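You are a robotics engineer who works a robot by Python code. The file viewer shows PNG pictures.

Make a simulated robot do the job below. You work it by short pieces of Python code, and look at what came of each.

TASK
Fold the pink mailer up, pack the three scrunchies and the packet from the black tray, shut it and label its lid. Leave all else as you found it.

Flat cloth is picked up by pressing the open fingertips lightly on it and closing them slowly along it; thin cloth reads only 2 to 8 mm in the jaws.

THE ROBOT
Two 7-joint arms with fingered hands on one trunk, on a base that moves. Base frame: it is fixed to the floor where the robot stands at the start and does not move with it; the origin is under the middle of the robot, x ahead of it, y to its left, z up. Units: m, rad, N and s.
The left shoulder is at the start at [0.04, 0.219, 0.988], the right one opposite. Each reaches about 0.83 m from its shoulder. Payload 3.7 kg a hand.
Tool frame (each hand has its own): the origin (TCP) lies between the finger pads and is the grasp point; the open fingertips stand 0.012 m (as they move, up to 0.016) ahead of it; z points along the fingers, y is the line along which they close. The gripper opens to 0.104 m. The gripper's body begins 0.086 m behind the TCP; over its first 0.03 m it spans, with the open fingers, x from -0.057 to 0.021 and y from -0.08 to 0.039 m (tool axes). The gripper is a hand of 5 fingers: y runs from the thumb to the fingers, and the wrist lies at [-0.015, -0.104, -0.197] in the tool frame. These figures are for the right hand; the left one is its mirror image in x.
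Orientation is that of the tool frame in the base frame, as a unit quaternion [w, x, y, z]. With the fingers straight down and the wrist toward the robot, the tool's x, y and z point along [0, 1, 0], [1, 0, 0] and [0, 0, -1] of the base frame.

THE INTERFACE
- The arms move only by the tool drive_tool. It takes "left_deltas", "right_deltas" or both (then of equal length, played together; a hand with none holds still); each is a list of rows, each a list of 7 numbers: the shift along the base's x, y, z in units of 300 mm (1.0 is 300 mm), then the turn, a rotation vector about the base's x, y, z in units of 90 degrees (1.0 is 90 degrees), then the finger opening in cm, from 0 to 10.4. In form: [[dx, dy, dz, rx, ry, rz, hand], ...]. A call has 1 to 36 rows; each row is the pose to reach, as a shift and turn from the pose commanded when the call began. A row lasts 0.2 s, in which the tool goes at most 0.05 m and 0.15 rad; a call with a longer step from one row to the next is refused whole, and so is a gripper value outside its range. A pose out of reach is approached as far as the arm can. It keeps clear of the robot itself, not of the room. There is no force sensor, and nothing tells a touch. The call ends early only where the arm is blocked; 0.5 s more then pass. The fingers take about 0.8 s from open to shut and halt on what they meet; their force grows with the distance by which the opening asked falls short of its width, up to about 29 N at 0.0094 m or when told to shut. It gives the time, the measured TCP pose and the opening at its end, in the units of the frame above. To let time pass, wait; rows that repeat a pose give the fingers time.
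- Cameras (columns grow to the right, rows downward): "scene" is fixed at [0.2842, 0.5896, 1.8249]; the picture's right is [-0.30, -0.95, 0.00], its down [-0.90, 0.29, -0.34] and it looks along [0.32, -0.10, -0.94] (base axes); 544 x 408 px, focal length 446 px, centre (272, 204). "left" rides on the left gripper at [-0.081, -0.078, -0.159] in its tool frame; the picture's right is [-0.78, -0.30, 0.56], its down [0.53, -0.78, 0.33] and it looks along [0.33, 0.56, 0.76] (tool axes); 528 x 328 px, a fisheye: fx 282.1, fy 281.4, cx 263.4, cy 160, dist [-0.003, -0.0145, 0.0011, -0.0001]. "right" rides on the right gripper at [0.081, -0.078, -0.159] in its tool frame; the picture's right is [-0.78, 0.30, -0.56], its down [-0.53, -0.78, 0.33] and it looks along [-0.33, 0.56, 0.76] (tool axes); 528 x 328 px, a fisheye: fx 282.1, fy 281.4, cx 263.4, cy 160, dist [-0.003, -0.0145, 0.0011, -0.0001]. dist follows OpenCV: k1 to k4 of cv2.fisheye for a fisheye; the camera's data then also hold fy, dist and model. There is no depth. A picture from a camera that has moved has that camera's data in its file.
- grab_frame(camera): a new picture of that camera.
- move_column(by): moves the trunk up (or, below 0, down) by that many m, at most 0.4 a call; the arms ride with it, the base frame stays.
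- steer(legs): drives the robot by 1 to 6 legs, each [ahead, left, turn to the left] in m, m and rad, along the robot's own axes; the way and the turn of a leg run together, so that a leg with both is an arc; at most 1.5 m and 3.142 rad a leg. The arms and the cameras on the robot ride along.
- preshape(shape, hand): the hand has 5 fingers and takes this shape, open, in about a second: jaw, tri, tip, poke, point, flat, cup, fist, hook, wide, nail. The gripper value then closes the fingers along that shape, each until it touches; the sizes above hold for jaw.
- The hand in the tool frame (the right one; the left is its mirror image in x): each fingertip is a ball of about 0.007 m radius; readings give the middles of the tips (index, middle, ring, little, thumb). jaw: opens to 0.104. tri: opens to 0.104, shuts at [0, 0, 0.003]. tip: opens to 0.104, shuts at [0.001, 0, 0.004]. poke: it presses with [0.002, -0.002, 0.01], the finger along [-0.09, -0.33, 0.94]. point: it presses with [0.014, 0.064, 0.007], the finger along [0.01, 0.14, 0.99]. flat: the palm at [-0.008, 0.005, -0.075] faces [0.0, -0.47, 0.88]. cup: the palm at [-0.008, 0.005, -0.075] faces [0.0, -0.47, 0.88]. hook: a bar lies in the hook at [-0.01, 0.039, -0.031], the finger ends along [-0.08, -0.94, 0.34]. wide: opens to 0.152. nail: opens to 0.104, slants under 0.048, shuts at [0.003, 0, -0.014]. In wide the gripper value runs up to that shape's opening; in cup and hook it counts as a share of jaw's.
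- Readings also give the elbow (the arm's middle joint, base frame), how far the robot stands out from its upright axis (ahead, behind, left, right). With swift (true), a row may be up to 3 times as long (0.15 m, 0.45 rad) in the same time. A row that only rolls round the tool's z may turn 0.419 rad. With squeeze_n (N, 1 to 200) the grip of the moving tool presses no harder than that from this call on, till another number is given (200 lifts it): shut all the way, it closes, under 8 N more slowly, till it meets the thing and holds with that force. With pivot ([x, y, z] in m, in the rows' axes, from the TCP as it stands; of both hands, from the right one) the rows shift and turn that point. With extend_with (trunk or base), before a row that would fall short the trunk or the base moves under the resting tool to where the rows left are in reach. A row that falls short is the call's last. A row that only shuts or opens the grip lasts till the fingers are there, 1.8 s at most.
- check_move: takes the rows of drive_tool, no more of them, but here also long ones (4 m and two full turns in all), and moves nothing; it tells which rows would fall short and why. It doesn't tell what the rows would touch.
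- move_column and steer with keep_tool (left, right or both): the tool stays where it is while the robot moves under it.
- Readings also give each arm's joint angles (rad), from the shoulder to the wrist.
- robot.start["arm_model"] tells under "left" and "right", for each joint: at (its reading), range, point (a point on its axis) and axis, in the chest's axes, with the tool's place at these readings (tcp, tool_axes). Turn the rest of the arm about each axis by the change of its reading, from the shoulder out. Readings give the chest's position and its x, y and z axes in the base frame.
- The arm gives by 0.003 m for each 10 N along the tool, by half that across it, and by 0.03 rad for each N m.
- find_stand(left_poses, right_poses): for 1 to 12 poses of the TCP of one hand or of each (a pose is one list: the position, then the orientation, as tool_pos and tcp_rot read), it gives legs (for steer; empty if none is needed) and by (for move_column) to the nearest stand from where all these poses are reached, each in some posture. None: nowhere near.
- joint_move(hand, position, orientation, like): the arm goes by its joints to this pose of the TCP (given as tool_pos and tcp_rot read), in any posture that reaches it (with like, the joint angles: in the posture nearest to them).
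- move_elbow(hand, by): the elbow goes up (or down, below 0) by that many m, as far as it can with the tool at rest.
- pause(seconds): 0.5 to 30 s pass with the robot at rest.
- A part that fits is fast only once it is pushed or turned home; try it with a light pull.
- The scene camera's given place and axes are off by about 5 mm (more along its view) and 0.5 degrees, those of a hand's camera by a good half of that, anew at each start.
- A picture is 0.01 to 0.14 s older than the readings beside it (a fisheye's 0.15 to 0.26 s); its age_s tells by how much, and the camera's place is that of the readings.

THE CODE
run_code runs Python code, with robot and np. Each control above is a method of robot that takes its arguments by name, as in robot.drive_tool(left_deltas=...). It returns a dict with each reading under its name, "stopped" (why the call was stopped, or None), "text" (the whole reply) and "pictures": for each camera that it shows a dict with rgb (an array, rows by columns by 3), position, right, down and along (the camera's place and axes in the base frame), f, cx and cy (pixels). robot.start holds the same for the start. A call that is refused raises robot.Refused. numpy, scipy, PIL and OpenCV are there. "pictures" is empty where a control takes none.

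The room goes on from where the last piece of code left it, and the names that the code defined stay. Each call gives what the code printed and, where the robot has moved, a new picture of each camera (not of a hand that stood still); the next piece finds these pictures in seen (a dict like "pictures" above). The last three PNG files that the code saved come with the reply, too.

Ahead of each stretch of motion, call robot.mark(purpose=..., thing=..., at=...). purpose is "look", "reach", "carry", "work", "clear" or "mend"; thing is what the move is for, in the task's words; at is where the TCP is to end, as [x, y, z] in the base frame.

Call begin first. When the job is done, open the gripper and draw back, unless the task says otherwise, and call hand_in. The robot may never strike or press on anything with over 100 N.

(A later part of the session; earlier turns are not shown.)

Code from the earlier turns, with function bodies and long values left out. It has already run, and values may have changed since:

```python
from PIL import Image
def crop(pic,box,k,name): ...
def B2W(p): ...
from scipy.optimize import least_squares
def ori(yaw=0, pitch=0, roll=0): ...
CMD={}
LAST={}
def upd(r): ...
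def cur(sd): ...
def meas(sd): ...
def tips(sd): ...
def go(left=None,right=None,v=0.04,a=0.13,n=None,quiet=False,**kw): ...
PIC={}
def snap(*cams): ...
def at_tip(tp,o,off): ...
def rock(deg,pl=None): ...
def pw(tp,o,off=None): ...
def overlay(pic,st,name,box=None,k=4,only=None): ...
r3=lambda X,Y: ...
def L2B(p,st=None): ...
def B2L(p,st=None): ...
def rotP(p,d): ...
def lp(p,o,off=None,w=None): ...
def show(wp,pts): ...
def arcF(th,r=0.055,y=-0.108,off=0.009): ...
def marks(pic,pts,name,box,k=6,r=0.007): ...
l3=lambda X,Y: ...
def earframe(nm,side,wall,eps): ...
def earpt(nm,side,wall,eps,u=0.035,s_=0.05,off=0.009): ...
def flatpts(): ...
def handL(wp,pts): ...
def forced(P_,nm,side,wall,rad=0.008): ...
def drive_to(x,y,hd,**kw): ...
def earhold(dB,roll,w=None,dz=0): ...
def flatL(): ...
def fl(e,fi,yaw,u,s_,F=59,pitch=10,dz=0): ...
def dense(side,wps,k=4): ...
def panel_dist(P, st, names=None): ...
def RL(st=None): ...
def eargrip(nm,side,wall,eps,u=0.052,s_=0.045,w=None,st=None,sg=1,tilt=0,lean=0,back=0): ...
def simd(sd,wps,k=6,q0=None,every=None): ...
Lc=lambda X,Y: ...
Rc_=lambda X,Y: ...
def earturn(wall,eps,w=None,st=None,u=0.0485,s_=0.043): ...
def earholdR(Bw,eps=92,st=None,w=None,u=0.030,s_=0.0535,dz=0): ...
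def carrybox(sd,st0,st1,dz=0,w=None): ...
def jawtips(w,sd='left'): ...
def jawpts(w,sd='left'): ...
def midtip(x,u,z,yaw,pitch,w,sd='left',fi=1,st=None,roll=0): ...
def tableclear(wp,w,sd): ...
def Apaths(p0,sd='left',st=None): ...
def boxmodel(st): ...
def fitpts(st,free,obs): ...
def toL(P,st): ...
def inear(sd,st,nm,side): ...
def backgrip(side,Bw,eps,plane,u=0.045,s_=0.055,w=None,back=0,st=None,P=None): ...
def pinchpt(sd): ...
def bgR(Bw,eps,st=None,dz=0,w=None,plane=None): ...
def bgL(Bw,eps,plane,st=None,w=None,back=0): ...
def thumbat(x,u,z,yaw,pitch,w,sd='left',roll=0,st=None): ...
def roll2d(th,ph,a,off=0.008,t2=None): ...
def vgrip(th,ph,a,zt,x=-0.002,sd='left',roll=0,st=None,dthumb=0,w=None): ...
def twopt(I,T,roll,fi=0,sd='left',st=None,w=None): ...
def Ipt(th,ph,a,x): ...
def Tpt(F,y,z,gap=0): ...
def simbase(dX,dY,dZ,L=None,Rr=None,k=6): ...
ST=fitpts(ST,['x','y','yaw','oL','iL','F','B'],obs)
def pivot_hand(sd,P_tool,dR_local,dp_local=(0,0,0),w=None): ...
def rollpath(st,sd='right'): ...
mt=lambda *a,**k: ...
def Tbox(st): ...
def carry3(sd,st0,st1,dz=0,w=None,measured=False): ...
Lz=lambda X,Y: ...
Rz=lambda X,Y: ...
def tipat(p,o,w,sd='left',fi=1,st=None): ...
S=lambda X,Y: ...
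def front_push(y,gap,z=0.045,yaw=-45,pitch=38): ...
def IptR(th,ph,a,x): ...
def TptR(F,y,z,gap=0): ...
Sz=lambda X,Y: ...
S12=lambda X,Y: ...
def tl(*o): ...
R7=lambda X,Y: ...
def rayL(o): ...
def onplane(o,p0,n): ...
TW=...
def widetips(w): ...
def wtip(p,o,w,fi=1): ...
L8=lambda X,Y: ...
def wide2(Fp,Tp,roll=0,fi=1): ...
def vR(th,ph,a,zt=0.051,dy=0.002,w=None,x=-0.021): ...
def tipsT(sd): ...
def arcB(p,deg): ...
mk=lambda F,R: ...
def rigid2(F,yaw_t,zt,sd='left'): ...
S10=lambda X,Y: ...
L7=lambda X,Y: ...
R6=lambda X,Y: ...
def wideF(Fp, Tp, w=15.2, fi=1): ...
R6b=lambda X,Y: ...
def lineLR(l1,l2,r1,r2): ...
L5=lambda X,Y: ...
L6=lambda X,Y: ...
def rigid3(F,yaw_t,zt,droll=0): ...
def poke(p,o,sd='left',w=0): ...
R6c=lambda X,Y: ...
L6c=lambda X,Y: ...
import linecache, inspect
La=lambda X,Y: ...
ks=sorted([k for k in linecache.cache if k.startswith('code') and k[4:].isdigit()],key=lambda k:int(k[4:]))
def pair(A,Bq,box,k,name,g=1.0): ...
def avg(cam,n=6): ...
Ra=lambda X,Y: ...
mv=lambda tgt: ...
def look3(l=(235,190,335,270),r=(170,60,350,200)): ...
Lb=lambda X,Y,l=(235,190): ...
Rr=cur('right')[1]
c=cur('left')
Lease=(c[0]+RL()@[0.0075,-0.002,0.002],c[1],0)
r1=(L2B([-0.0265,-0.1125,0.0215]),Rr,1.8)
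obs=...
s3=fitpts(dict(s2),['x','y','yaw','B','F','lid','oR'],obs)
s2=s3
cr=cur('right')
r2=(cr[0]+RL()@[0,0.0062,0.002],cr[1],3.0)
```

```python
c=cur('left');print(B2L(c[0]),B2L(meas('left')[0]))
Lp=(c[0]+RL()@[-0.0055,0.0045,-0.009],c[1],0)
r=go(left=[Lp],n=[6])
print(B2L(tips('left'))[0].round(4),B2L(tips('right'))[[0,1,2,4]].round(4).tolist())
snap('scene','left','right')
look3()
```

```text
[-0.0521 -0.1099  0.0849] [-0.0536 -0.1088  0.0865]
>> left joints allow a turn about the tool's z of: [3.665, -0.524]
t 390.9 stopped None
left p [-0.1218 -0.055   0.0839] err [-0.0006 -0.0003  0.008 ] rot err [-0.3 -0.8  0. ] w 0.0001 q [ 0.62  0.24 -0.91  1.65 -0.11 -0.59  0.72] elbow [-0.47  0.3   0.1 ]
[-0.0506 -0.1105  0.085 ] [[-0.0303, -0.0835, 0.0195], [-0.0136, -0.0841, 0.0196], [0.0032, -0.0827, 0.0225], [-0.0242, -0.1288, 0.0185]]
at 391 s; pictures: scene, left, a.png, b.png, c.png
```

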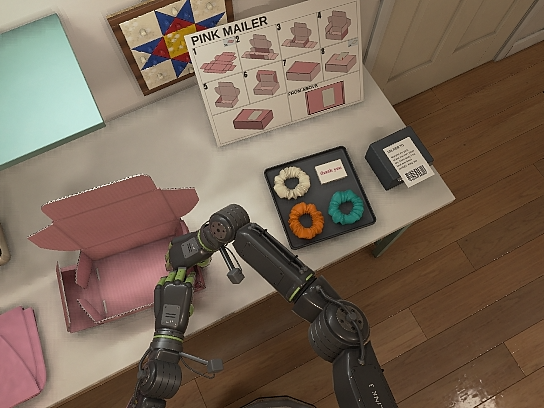

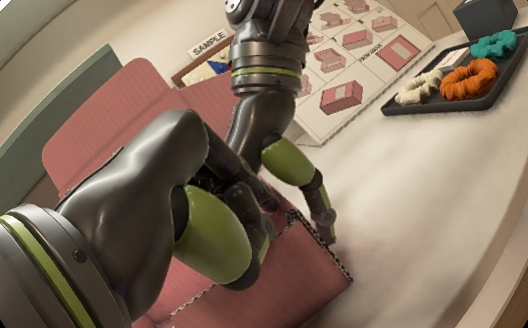

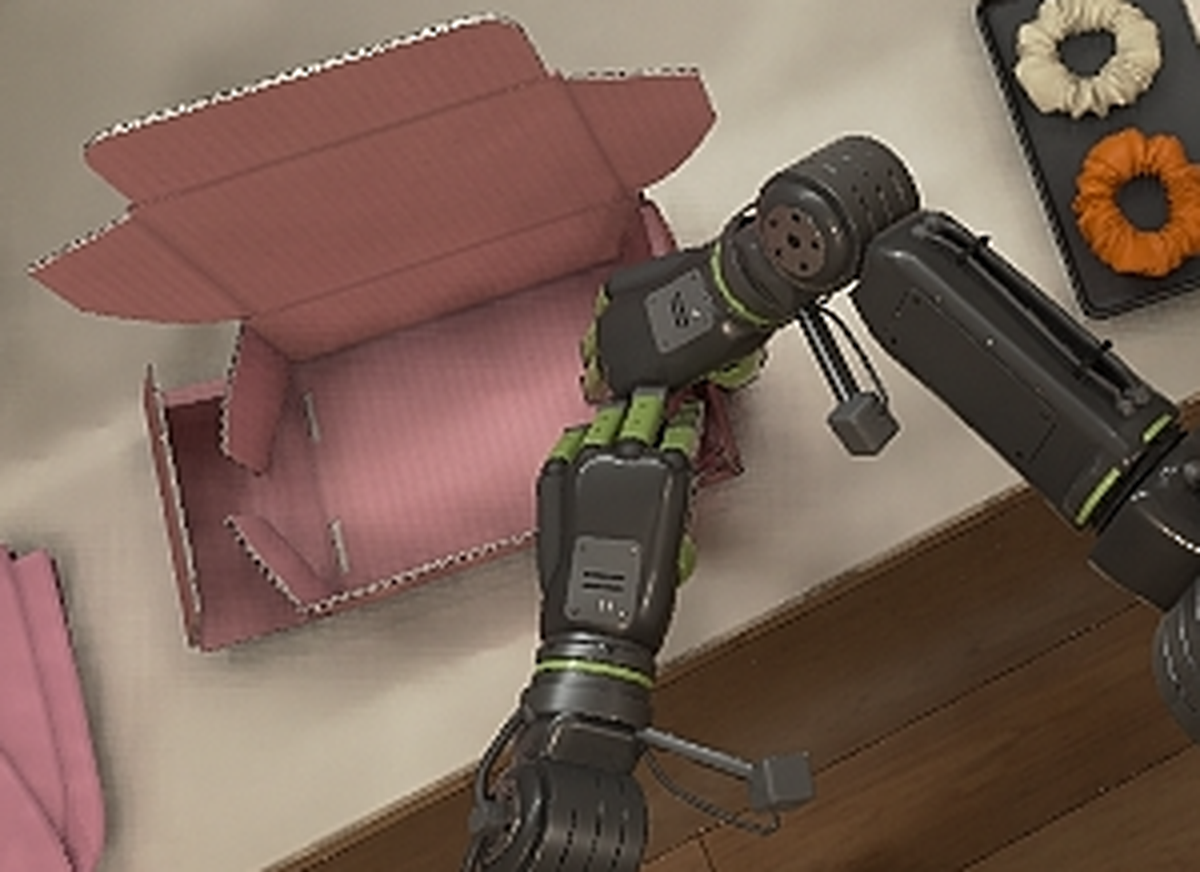

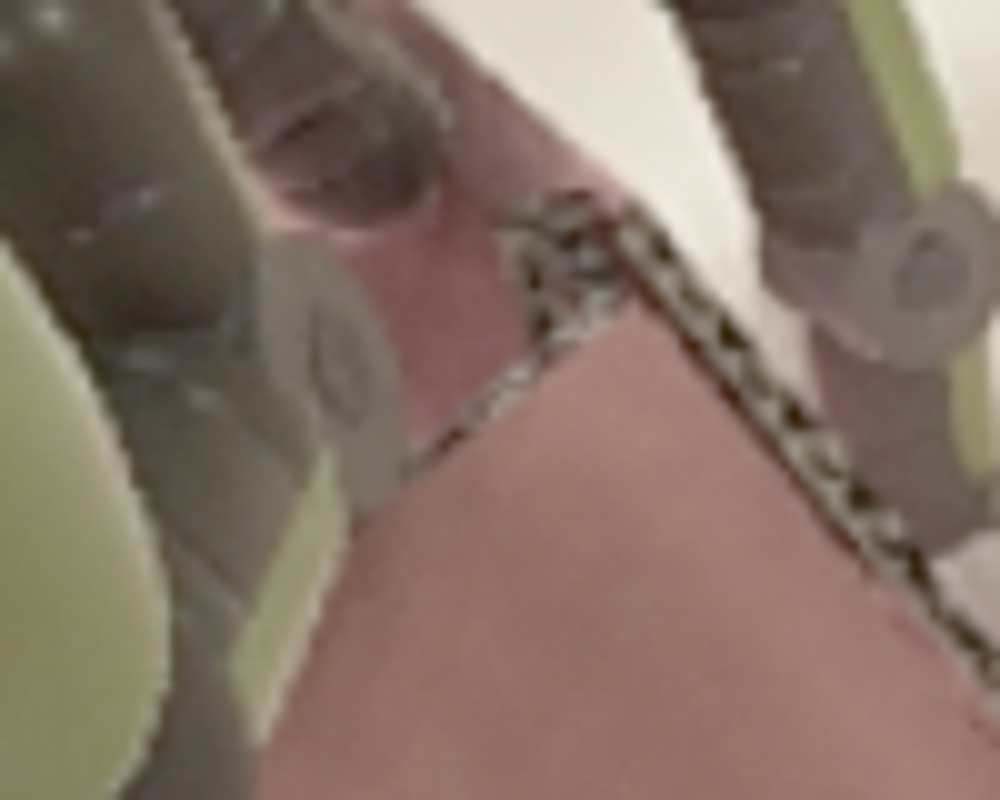

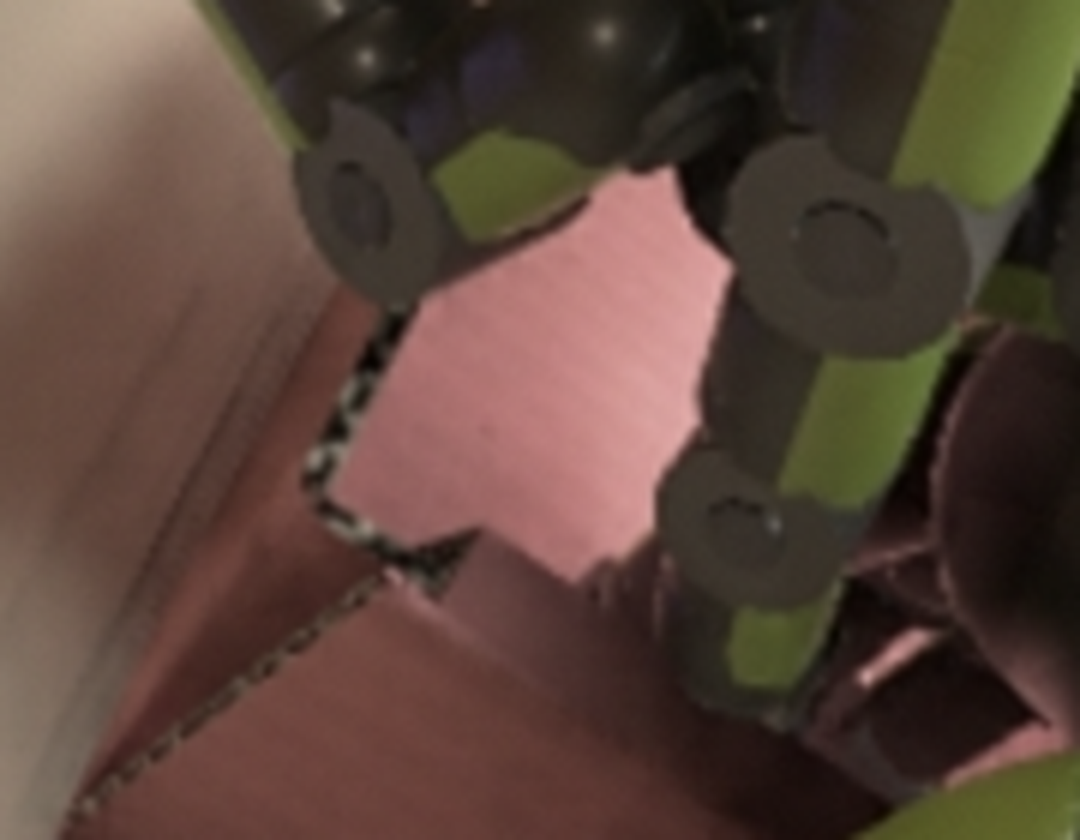

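```python
snap('scene')
crop(PIC['scene'],(45,235,125,345),9,'a.png')
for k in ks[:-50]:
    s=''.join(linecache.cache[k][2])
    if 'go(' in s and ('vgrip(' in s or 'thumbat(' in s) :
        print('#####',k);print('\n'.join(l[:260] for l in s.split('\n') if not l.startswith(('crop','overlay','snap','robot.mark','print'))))
```

```text
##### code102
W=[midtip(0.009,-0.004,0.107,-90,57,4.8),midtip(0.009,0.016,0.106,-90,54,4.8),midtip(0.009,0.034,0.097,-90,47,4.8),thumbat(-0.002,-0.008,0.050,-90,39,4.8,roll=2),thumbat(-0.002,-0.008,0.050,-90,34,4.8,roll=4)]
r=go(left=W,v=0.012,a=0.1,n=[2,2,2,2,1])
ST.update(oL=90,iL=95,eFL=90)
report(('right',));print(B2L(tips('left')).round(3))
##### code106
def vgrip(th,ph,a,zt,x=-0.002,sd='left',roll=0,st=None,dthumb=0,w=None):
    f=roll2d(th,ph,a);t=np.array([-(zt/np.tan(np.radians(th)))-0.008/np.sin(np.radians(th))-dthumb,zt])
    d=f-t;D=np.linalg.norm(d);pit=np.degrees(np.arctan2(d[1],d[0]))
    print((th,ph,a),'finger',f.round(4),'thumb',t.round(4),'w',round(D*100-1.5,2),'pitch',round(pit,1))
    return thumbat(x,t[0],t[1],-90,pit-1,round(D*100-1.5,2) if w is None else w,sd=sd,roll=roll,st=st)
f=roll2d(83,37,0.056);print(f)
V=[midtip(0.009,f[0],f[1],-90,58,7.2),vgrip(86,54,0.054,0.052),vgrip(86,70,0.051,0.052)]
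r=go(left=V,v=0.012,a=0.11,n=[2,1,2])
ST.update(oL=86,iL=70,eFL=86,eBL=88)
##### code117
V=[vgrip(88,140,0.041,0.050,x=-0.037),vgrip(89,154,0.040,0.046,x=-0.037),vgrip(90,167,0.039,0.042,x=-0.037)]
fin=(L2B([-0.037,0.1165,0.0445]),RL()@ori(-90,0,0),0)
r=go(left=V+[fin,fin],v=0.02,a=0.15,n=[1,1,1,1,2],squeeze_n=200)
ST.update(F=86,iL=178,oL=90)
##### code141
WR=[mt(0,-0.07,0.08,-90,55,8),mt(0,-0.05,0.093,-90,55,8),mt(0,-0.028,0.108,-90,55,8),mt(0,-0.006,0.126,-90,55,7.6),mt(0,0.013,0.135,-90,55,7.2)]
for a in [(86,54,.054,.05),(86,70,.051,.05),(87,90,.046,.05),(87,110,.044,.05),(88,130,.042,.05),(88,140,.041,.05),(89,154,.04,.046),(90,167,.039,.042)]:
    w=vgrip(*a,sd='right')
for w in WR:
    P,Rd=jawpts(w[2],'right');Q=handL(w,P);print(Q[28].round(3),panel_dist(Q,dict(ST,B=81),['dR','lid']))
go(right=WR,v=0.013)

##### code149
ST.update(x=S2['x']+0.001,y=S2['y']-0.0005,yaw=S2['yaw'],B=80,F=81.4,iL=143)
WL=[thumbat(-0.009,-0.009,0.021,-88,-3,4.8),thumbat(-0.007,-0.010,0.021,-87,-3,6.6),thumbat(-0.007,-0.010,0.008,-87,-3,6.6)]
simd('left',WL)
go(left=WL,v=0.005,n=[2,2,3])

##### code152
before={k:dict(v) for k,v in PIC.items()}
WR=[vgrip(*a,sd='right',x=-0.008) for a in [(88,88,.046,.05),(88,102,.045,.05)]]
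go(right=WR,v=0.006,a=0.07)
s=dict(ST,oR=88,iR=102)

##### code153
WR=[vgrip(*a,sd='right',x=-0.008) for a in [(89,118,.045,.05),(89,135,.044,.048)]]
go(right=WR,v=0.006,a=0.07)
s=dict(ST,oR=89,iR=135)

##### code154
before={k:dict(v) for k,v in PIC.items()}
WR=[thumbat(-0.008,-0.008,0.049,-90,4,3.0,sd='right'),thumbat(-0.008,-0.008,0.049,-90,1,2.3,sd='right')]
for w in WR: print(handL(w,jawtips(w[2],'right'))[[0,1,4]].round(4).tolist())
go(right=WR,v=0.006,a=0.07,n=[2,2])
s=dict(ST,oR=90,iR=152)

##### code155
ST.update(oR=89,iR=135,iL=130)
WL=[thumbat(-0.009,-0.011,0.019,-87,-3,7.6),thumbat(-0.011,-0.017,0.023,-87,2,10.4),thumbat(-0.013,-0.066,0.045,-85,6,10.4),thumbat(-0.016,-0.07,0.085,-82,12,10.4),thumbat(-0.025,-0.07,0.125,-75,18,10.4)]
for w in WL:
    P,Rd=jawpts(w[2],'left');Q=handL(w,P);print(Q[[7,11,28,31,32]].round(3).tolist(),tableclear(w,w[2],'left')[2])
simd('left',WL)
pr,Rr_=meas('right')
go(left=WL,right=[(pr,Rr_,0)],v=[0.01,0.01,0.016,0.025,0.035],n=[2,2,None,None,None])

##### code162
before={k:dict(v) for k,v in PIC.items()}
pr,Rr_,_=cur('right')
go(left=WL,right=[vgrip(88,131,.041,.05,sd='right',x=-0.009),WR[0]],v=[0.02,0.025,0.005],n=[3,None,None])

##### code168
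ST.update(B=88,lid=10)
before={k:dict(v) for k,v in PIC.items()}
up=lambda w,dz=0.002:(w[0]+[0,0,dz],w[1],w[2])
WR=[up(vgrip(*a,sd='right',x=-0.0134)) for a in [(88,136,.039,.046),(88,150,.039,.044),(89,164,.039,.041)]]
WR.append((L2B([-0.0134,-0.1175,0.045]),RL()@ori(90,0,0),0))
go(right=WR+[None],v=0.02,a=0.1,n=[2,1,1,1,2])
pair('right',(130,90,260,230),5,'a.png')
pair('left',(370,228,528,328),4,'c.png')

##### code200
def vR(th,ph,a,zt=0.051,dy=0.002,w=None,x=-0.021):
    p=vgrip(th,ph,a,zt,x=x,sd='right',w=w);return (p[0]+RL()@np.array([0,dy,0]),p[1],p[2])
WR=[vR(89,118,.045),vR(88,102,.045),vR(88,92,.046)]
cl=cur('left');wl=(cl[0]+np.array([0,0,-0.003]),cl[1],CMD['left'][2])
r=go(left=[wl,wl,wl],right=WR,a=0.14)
at 391 s; pictures: a.png
```

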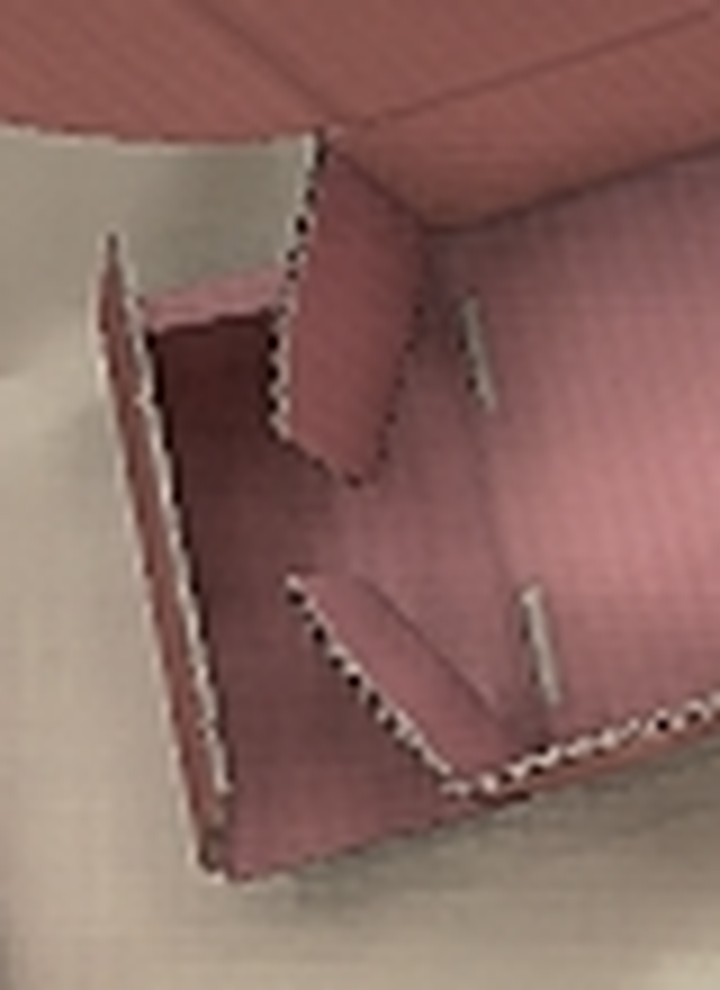

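```python
S9=lambda X,Y:(PIC['scene'],45+X/9,235+Y/9)
obs=[S(133,207)+('lid',2),S(549,75)+('lid',3),S9(325,132)+('B',2),S(742,472)+('base',0),S9(420,232)+('base',2),S9(470,795)+('F',2),
     S9(112,237)+('iL',2),S9(228,790)+('iL',3),S9(205,868)+('iL',0),S9(228,880)+('oL',3),S9(365,485)+('eBL',1),S9(285,437)+('eBL',3),S9(292,578)+('eFL',3)]
s3=fitpts(dict(s2,eBL=70,eFL=70,oL=20,iL=98),['x','y','yaw','B','F','lid','oL','iL','eBL','eFL'],obs)
overlay(PIC['scene'],s3,'a.png',(45,235,125,345),9)
M=boxmodel(dict(s3,x=0,y=0,yaw=0))
for k in ('oL','iL','eBL','eFL'): print(k,M[k].round(3).tolist())
```

```text
{'x': -0.0472, 'y': 0.0446, 'yaw': -7.3308, 'B': 83.4229, 'F': 82.5012, 'lid': -0.3756, 'oL': 17.4721, 'iL': 98.7757, 'eBL': 67.7033, 'eFL': 64.6833} res [-1.1  0.5  1.1 -0.6 -0.7  0.6 -0.3 -0.1  0.9  0.4 -1.3  0.2  0.4 -0.4 -0.5  0.1  0.6 -0.   0.7 -0.1  0.7 -0.5 -0.6 -0.2  0.1  0.1]
oL [[-0.076, 0.12, 0.004], [0.076, 0.12, 0.004], [0.076, 0.192, 0.027], [-0.076, 0.192, 0.027]]
iL [[-0.073, 0.194, 0.033], [0.073, 0.194, 0.033], [0.07, 0.162, 0.097], [-0.07, 0.162, 0.097]]
eBL [[0.077, 0.117, 0.008], [0.014, 0.143, 0.015], [0.011, 0.144, 0.019], [0.017, 0.144, 0.068], [0.041, 0.135, 0.079], [0.085, 0.117, 0.077]]
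eFL [[-0.077, 0.117, 0.008], [-0.015, 0.147, 0.016], [-0.013, 0.148, 0.019], [-0.019, 0.148, 0.069], [-0.044, 0.137, 0.079], [-0.086, 0.117, 0.076]]
at 391 s; pictures: a.png
```

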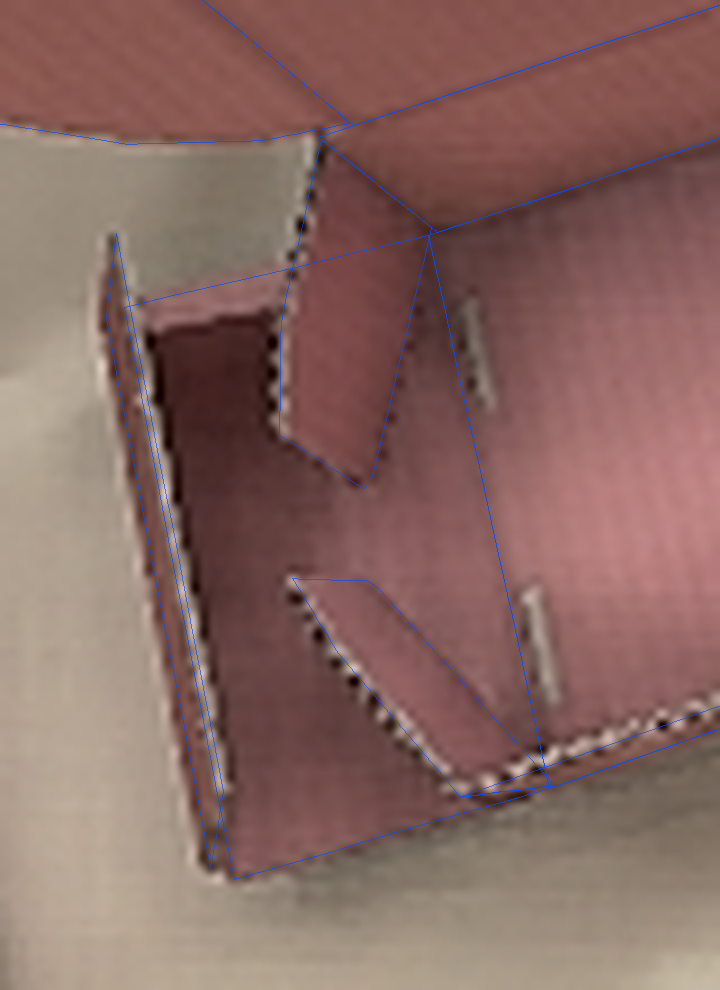

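```python
print(TW)
ST.update({k:s3[k] for k in ('B','lid','oL','iL','eBL','eFL')});ST.update(x=-0.0490,y=0.0435,yaw=-7.4,F=84.5);s2=dict(s3,**{k:ST[k] for k in ('x','y','yaw','F')})
def earpt(B,e,s,u=None):
    u=0.073-0.003*s/0.047 if u is None else u
    b=np.radians(B);a=np.radians(e);r=np.array([np.cos(b),0,np.sin(b)]);n=np.array([-np.sin(b),0,np.cos(b)])
    return np.array([.0765,.117,.004])+r*u+s*(np.array([0,1,0])*np.cos(a)+n*np.sin(a))
def sciss(G,xt,zt,t=None,st=None,pr=(1,2),show=True):
    t=TW if t is None else t;g=(t[pr[0]]+t[pr[1]])/2
    def f(x):
        R=ori(*x);return [(G+R@(t[4]-g))[0]-xt,(G+R@(t[4]-g))[2]-zt,(R@(t[pr[0]]-t[pr[1]]))[2]]
    r=least_squares(f,[25,5.,0.],xtol=1e-12,ftol=1e-14,gtol=1e-14);R=ori(*r.x)
    if show: print('ypr',r.x.round(1),'tips',(G+(t-g)@R.T).round(3).tolist())
    return (L2B(G-R@g,st),RL(st)@R,15.2)
ST1=dict(ST,x=-0.082,y=0.043,yaw=-6.0)
G0=earpt(83.4,68,0.03)+[0,0,0.0054];G1=earpt(90.5,84,0.03)+[0,0,0.0054];print(G0,G1)
A0=sciss(G0+[0,0,0.02],-0.099,0.085,st=ST1);A1=sciss(G0,-0.096,0.064,st=ST1);A2=sciss(G1,-0.0845,0.062,st=ST1)
simd('left',[(L2B([-0.08,-0.03,0.14]),RL()@ori(-15,25,0),0),A0,A1,A2])
rp=lambda z,ro,pi,w,x=-0.012,y=-0.1185,st=None:(L2B([x,y,z],st),RL(st)@ori(90,pi,-ro),w)
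R1=(L2B([-0.022,-0.1185,0.0205],ST1),RL(ST1)@ori(90,3,0),0)
simd('right',[R1,rp(0.06,35,5,0,st=ST1)])
P_,Rd=jawpts(0.5,'right');Q=B2L(rp(0.053,35,5,0)[0]+P_@rp(0.053,35,5,0)[1].T);print(Q[[0,7,14,21,28,33,37,38]].round(4))
for A in (A1,A2):
    cam=B2L(A[0]+A[1]@np.array([-.081,-.078,-.159]),ST1);wr=B2L(A[0]+A[1]@np.array([.015,-.104,-.197]),ST1)
    print('cam',cam.round(3),'wrist',wr.round(3),'clear cam',(np.linalg.norm(Q-cam,axis=1)-Rd-0.025).min().round(3),'wrist',(np.linalg.norm(Q-wr,axis=1)-Rd-0.05).min().round(3))
```

```text
[[-0.006   0.082  -0.013 ]
 [ 0.011   0.081  -0.012 ]
 [ 0.028   0.079  -0.0125]
 [ 0.043   0.072  -0.033 ]
 [-0.001  -0.083  -0.014 ]]
[0.057  0.1282 0.0832] [0.046  0.1201 0.0802]
ypr [ 9.8  7.1 -0.8] tips [[0.063, 0.103, 0.105], [0.059, 0.12, 0.103], [0.055, 0.136, 0.103], [0.043, 0.15, 0.122], [-0.099, 0.08, 0.085]]
ypr [13.   7.5 -0.8] tips [[0.065, 0.104, 0.085], [0.06, 0.12, 0.083], [0.054, 0.136, 0.083], [0.041, 0.149, 0.102], [-0.096, 0.072, 0.064]]
ypr [29.6  7.1 -0.8] tips [[0.06, 0.099, 0.082], [0.051, 0.113, 0.08], [0.041, 0.127, 0.08], [0.025, 0.136, 0.099], [-0.084, 0.022, 0.062]]
left [-0.132  0.024  0.14 ] [ 0.82  0.36 -0.86  1.88  0.27 -1.19  0.66] e 0.0 elb [-0.43  0.33  0.15] wr [-0.29  0.11  0.27]
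left [-0.088  0.14   0.081] [ 0.86  0.36 -0.76  1.6   0.3  -1.44  0.79] e 0.0 elb [-0.42  0.34  0.16] wr [-0.22  0.15  0.26]
left [-0.087  0.135  0.061] [ 0.83  0.34 -0.79  1.56  0.23 -1.42  0.86] e 0.0 elb [-0.42  0.33  0.15] wr [-0.22  0.14  0.24]
left [-0.087  0.108  0.058] [ 0.87  0.17 -0.82  1.45  0.03 -1.61  1.11] e 0.0 elb [-0.41  0.27  0.15] wr [-0.21  0.07  0.24]
right [-0.116 -0.073  0.02 ] [ 1.11  0.37 -1.04  0.96  1.63 -1.24 -1.11] e 0.0 elb [-0.38 -0.3   0.22] wr [-0.11 -0.19  0.21]
right [-0.106 -0.074  0.06 ] [ 0.95  0.62 -1.03  1.57  1.21 -0.79 -0.99] e 0.0 elb [-0.44 -0.37  0.19] wr [-0.21 -0.18  0.22]
[[-0.0154 -0.1087  0.0474]
 [-0.0012 -0.1087  0.0567]
 [ 0.01   -0.108   0.0695]
 [ 0.0152 -0.1074  0.0883]
 [-0.01   -0.1287  0.0502]
 [-0.0359 -0.1372  0.1568]
 [-0.1071 -0.2393  0.2149]
 [-0.1653 -0.2101  0.1307]]
cam [-0.092 -0.007  0.21 ] wrist [-0.144  0.08   0.242] clear cam 0.089 wrist 0.165
cam [-0.057 -0.052  0.208] wrist [-0.132  0.017  0.241] clear cam 0.049 wrist 0.115
at 391 s; pictures: none, as the robot has not moved
```

```python
c=cur('left')
rc=(L2B([-0.023,-0.1180,0.021]),RL()@ori(90,3,0),0)
hov=(L2B([-0.075,0.0,0.145],ST1),RL(ST1)@ori(-8,18,0),0)
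robot.mark(purpose='mend',thing='right fold of the pink mailer: hold it shut',at=list(map(float,B2W(rc[0]))))
r=go(right=[rc,rc],n=[4,1],squeeze_n=16)
print(B2L(tips('right'))[[0,1,2,4]].round(4).tolist())
un=(c[0]+RL()@[0.004,-0.004,0.0105],c[1],0)
up=(c[0]+RL()@[-0.004,-0.001,0.028],c[1],0)
mid=(L2B([-0.085,-0.075,0.125],ST1),RL(ST1)@ori(-22,32,0),0)
R1=(L2B([-0.023,-0.1180,0.021],ST1),RL(ST1)@ori(90,3,0),0)
robot.mark(purpose='reach',thing='long walls of the pink mailer',at=list(map(float,B2W(hov[0]))))
r=go(left=[un,up,mid,hov],right=[rc,rc,((rc[0]+R1[0])/2,None,0),R1],n=[2,1,3,3],v=0.035,a=0.13)
r=robot.preshape(shape='wide',hand='left');upd(r);CMD['left'][2]=15.2
print(LAST['left_fingertips'],LAST['left_width'],LAST['right_width'])
ST.update(ST1)
snap('scene','left','right')
crop(PIC['scene'],(20,170,320,388),4,'a.png');crop(PIC['left'],(0,0,528,328),2,'b.png');crop(PIC['right'],(0,0,528,328),2,'c.png')
```

```text
>> right joints allow a turn about the tool's z of: [1.571, -0.175]
t 393.4 stopped None
right p [-0.0872 -0.0694  0.0203] err [-0.0002  0.0012 -0.0007] rot err [0.  0.2 0. ] w 0.0153 q [ 1.18  0.26 -1.02  0.7   1.64 -1.26 -1.22] elbow [-0.37 -0.27  0.23]
[[-0.0281, -0.1048, 0.018], [-0.0118, -0.1039, 0.0183], [0.0036, -0.1038, 0.0223], [-0.0244, -0.1277, 0.0187]]
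>> left joints allow a turn about the tool's z of: [3.665, -1.047]
>> right joints allow a turn about the tool's z of: [2.443, -0.524]
t 395.6 stopped None
left p [-0.1582  0.0514  0.145 ] err [-0.0016  0.0005  0.    ] rot err [ 0.1 -0.1  0.3] w 0.0001 q [ 0.83  0.34 -0.82  1.96  0.26 -1.48  0.73] elbow [-0.43  0.33  0.15]
right p [-0.1183 -0.0717  0.0202] err [-0.0011  0.0003 -0.0008] rot err [-0.1  0.3 -0.1] w 0.011 q [ 1.12  0.39 -1.07  0.97  1.66 -1.22 -1.1 ] elbow [-0.39 -0.3   0.22]
[[-0.0063, 0.08, -0.0134], [0.0113, 0.0803, -0.0123], [0.028, 0.0784, -0.0144], [0.0456, 0.0665, -0.0271], [-0.0011, -0.0816, -0.0121]] 0.1473 0.0106
at 396 s; pictures: scene, right, left, a.png, b.png, c.png
```

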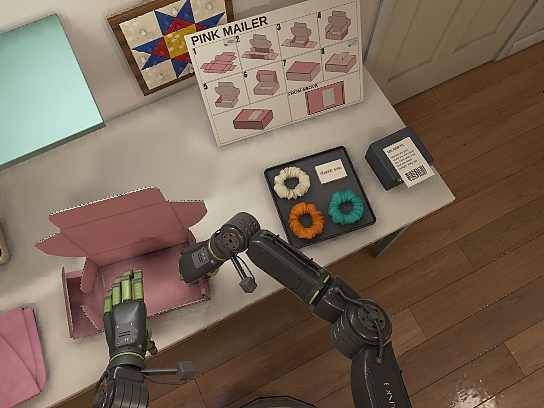

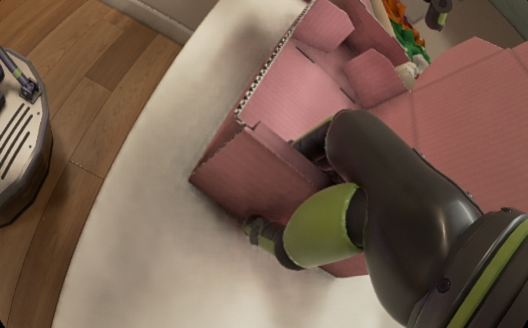

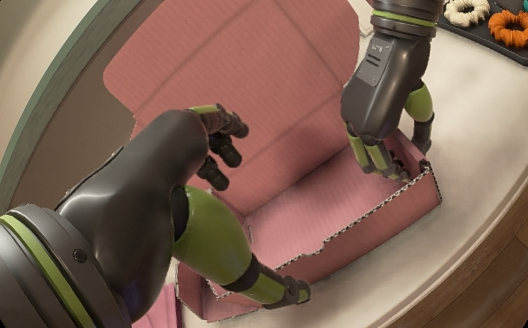

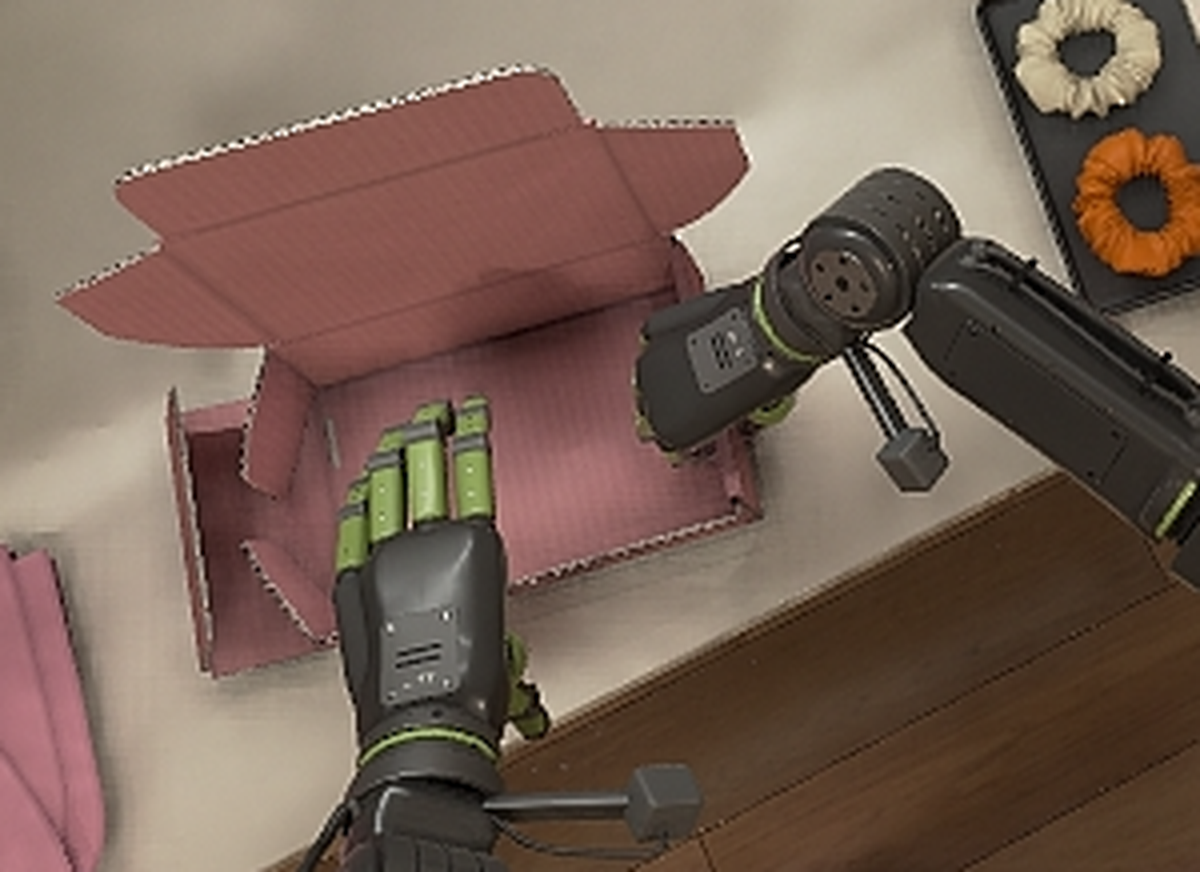

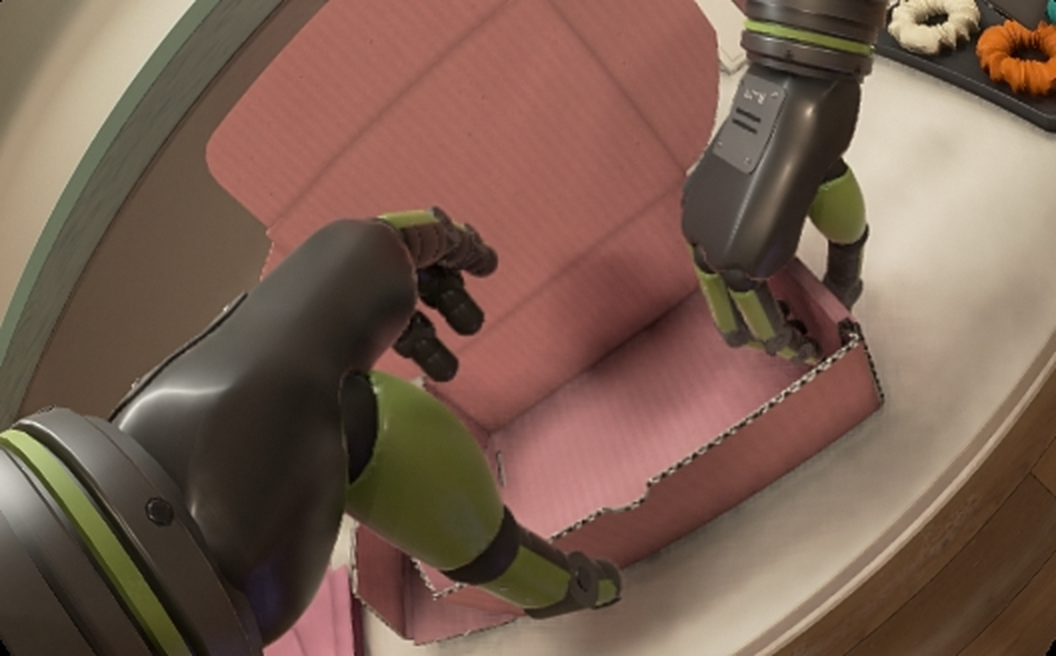

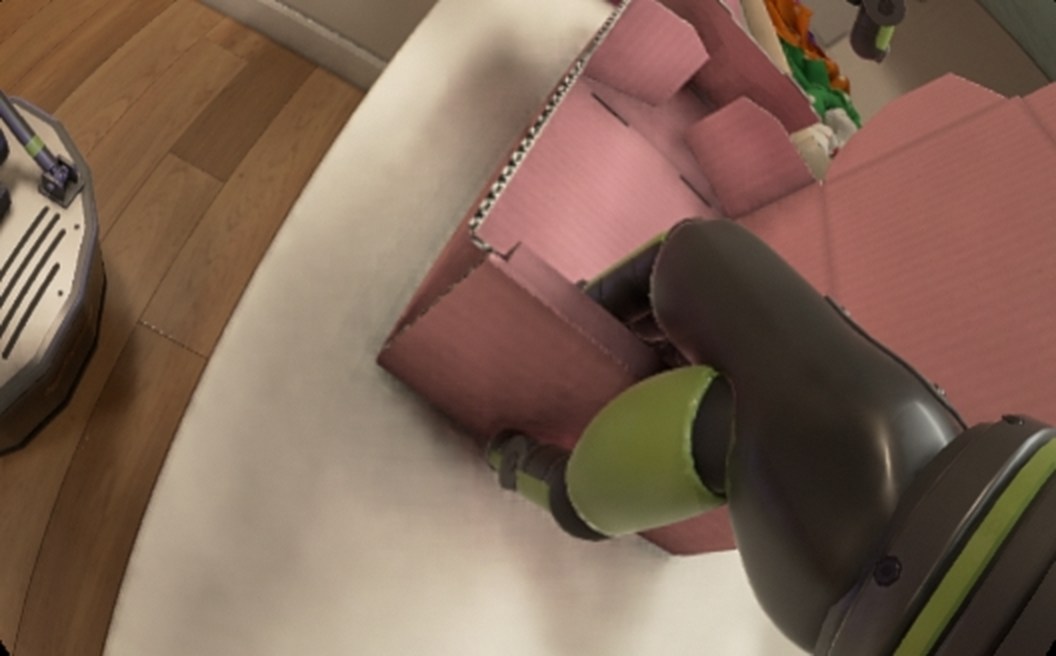

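```python
obs=[S(162,245)+('lid',2),S(585,124)+('lid',3),S(268,347)+('B',2),S(762,517)+('base',0),S(318,387)+('base',2),S(320,642)+('F',2),S(672,237)+('B',3),
     Rc_(378,360)+('base',0),Rc_(492,255)+('oR',3),Rc_(474,238)+('F',3),Lc(884,402)+('base',0),Lc(856,338)+('F',3),Lc(490,432)+('base',2),Lc(437,597)+('F',2),Rc_(821,182)+('B',2),Rc_(731,219)+('base',2),
     S(247,477)+('eBL',3),S(276,498)+('eBL',1),S(246,543)+('eFL',3),Rc_(748,96)+('eBL',3),Rc_(776,113)+('eBL',4),Rc_(708,58)+('eFL',3),S(213,678)+('oL',3),S(175,388)+('iL',2),Lc(415,643)+('oL',3)]
s3=fitpts(dict(s2,x=ST['x'],y=ST['y'],yaw=ST['yaw']),['x','y','yaw','B','F','lid','oR','oL','iL','eBL','eFL'],obs)
ST.update({k:s3[k] for k in ('x','y','yaw','B','F','lid','oL','iL','eBL','eFL')});s2=s3
print(B2L(tips('right')).round(4).tolist(),LAST['right_fingertips'],LAST['left_fingertips'])
im=PIC['left']['rgb'].astype(float)[120:210,340:450];im=255*(im/255)**0.6
Image.fromarray(im.astype('uint8')).resize((1100,900),Image.BICUBIC).save('a.png')
overlay(PIC['right'],s3,'b.png',(170,0,440,200),4)
```

```text
{'x': -0.0739, 'y': 0.0395, 'yaw': -9.9216, 'B': 83.4489, 'F': 85.0204, 'lid': 0.6863, 'oR': 90.2937, 'oL': 17.3087, 'iL': 97.4337, 'eBL': 63.9935, 'eFL': 63.0235} res [ 0.4 -0.2  2.5 -0.2  0.6  0.2  0.5  0.6 -0.2  0.7 -0.2  0.1  0.5 -1.3  0.2 -0.4  0.9  0.5 -0.4 -0.9 -1.8  0.8  0.  -1.1  0.   1.8 -1.  -1.  -1.3
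 -0.4 -1.8  1.5 -1.8  0.7  1.   0.2  0.7  0.3 -1.6  0.   1.7  3.6 -1.   0.1  1.5 -0.1  0.   0.2 -0.3  0.1]
[[-0.031, -0.106, 0.0169], [-0.0142, -0.1049, 0.0188], [0.003, -0.1037, 0.0218], [0.0167, -0.1018, 0.0341], [-0.025, -0.1266, 0.0176]] [[0.0058, 0.0112, 0.0043], [-0.011, 0.0113, 0.0023], [-0.0283, 0.0114, -0.0008], [-0.042, 0.013, -0.0131], [0.0012, -0.0097, 0.0025]] [[-0.0063, 0.08, -0.0134], [0.0113, 0.0803, -0.0123], [0.028, 0.0784, -0.0144], [0.0456, 0.0665, -0.0271], [-0.0011, -0.0816, -0.0121]]
at 396 s; pictures: a.png, b.png
```

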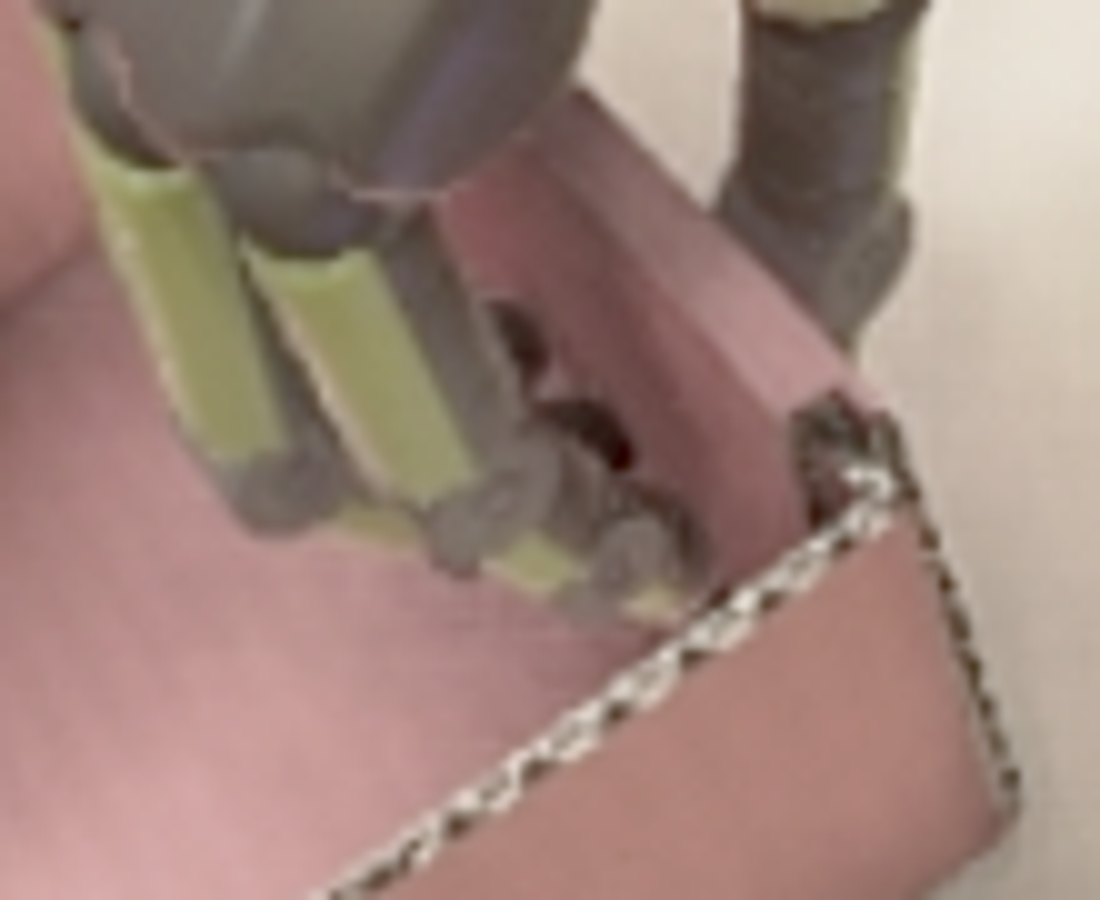

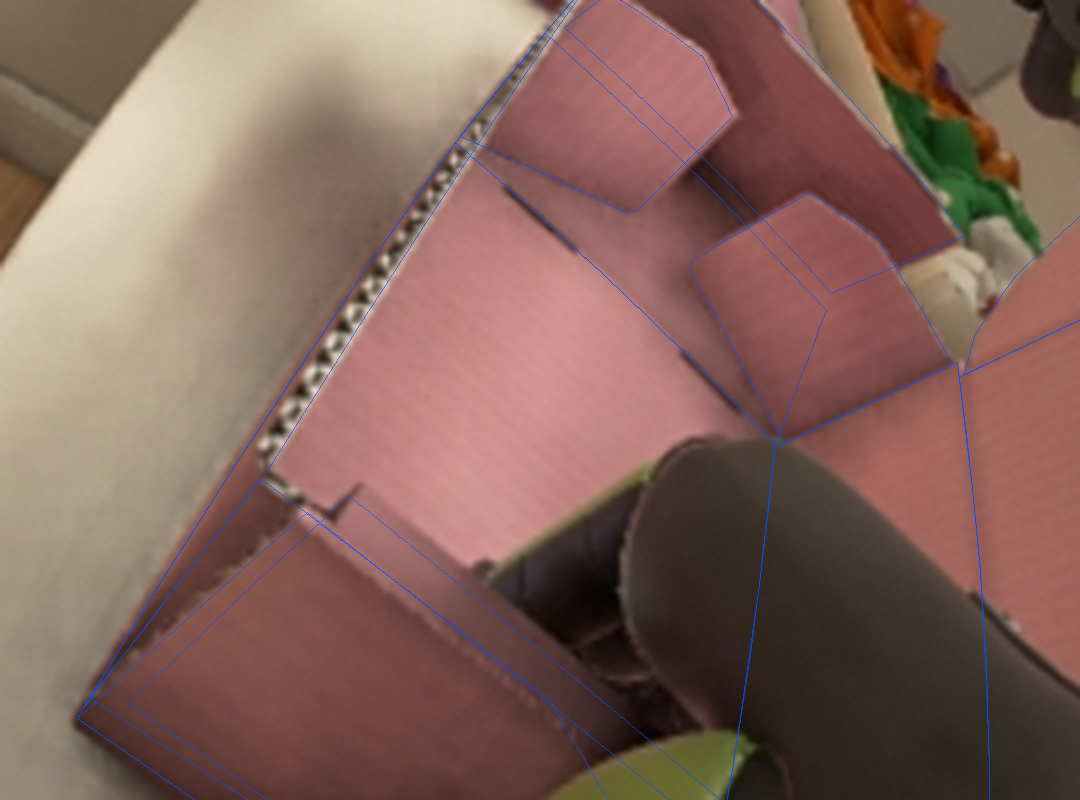

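```python
print(np.round([j['range'] for j in robot.start['arm_model']['left']['joints']],2).tolist() if isinstance(robot.start['arm_model']['left'],dict) and 'joints' in robot.start['arm_model']['left'] else list(robot.start['arm_model']['left'])[:9])
TWc=TW.copy();TWc[2,2]=-0.0135
G0=earpt(83.45,64,0.036)+[0,0,0.005];print(G0)
A0=sciss(G0+[-0.006,-0.004,0.035],-0.112,0.105,t=TWc);A1=sciss(G0+[0,0,0.008],-0.099,0.074,t=TWc)
simd('left',[A0,A1])
robot.mark(purpose='reach',thing='long walls of the pink mailer',at=list(map(float,B2W(A1[0]))))
r=go(left=[A0,A1],v=[0.035,0.012],a=0.12)
print(B2L(tips('left')).round(4).tolist(),LAST['left_fingertips'])
snap('scene','left','right')
crop(PIC['scene'],(20,170,320,388),4,'a.png');crop(PIC['left'],(150,90,330,328),4,'b.png');crop(PIC['right'],(290,0,440,120),7,'c.png')
```

```text
['at', 'range', 'point', 'axis', 'slides', 'tcp', 'tool_axes']
[0.0524 0.1328 0.0829]
ypr [ 7.1  5.6 -4.4] tips [[0.052, 0.104, 0.12], [0.049, 0.12, 0.118], [0.044, 0.137, 0.118], [0.033, 0.152, 0.135], [-0.112, 0.087, 0.105]]
ypr [14.4  6.9 -4.2] tips [[0.061, 0.109, 0.093], [0.056, 0.125, 0.091], [0.049, 0.141, 0.091], [0.036, 0.154, 0.108], [-0.099, 0.071, 0.074]]
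left [-0.085  0.141  0.099] [ 0.88  0.39 -0.69  1.59  0.46 -1.39  0.65] e 0.0 elb [-0.42  0.34  0.17] wr [-0.21  0.18  0.28]
left [-0.075  0.134  0.07 ] [ 0.84  0.33 -0.72  1.53  0.3  -1.37  0.79] e 0.0 elb [-0.42  0.33  0.15] wr [-0.2   0.15  0.25]
>> left joints allow a turn about the tool's z of: [1.92, -1.745]
t 398.4 stopped None
left p [-0.0766  0.1347  0.0705] err [-0.0012  0.0006  0.0004] rot err [ 0.3 -0.1 -0.1] w 0.1517 q [ 0.84  0.32 -0.72  1.53  0.28 -1.38  0.78] elbow [-0.42  0.33  0.15]
[[0.0596, 0.1088, 0.0942], [0.0562, 0.1261, 0.0928], [0.0518, 0.1421, 0.0953], [0.0391, 0.1596, 0.1143], [-0.1013, 0.073, 0.0748]] [[-0.0061, 0.0823, -0.0133], [0.0116, 0.0832, -0.013], [0.0279, 0.0834, -0.0167], [0.0467, 0.078, -0.0378], [0.0004, -0.0836, -0.0147]]
at 398 s; pictures: scene, left, a.png, b.png, c.png
```

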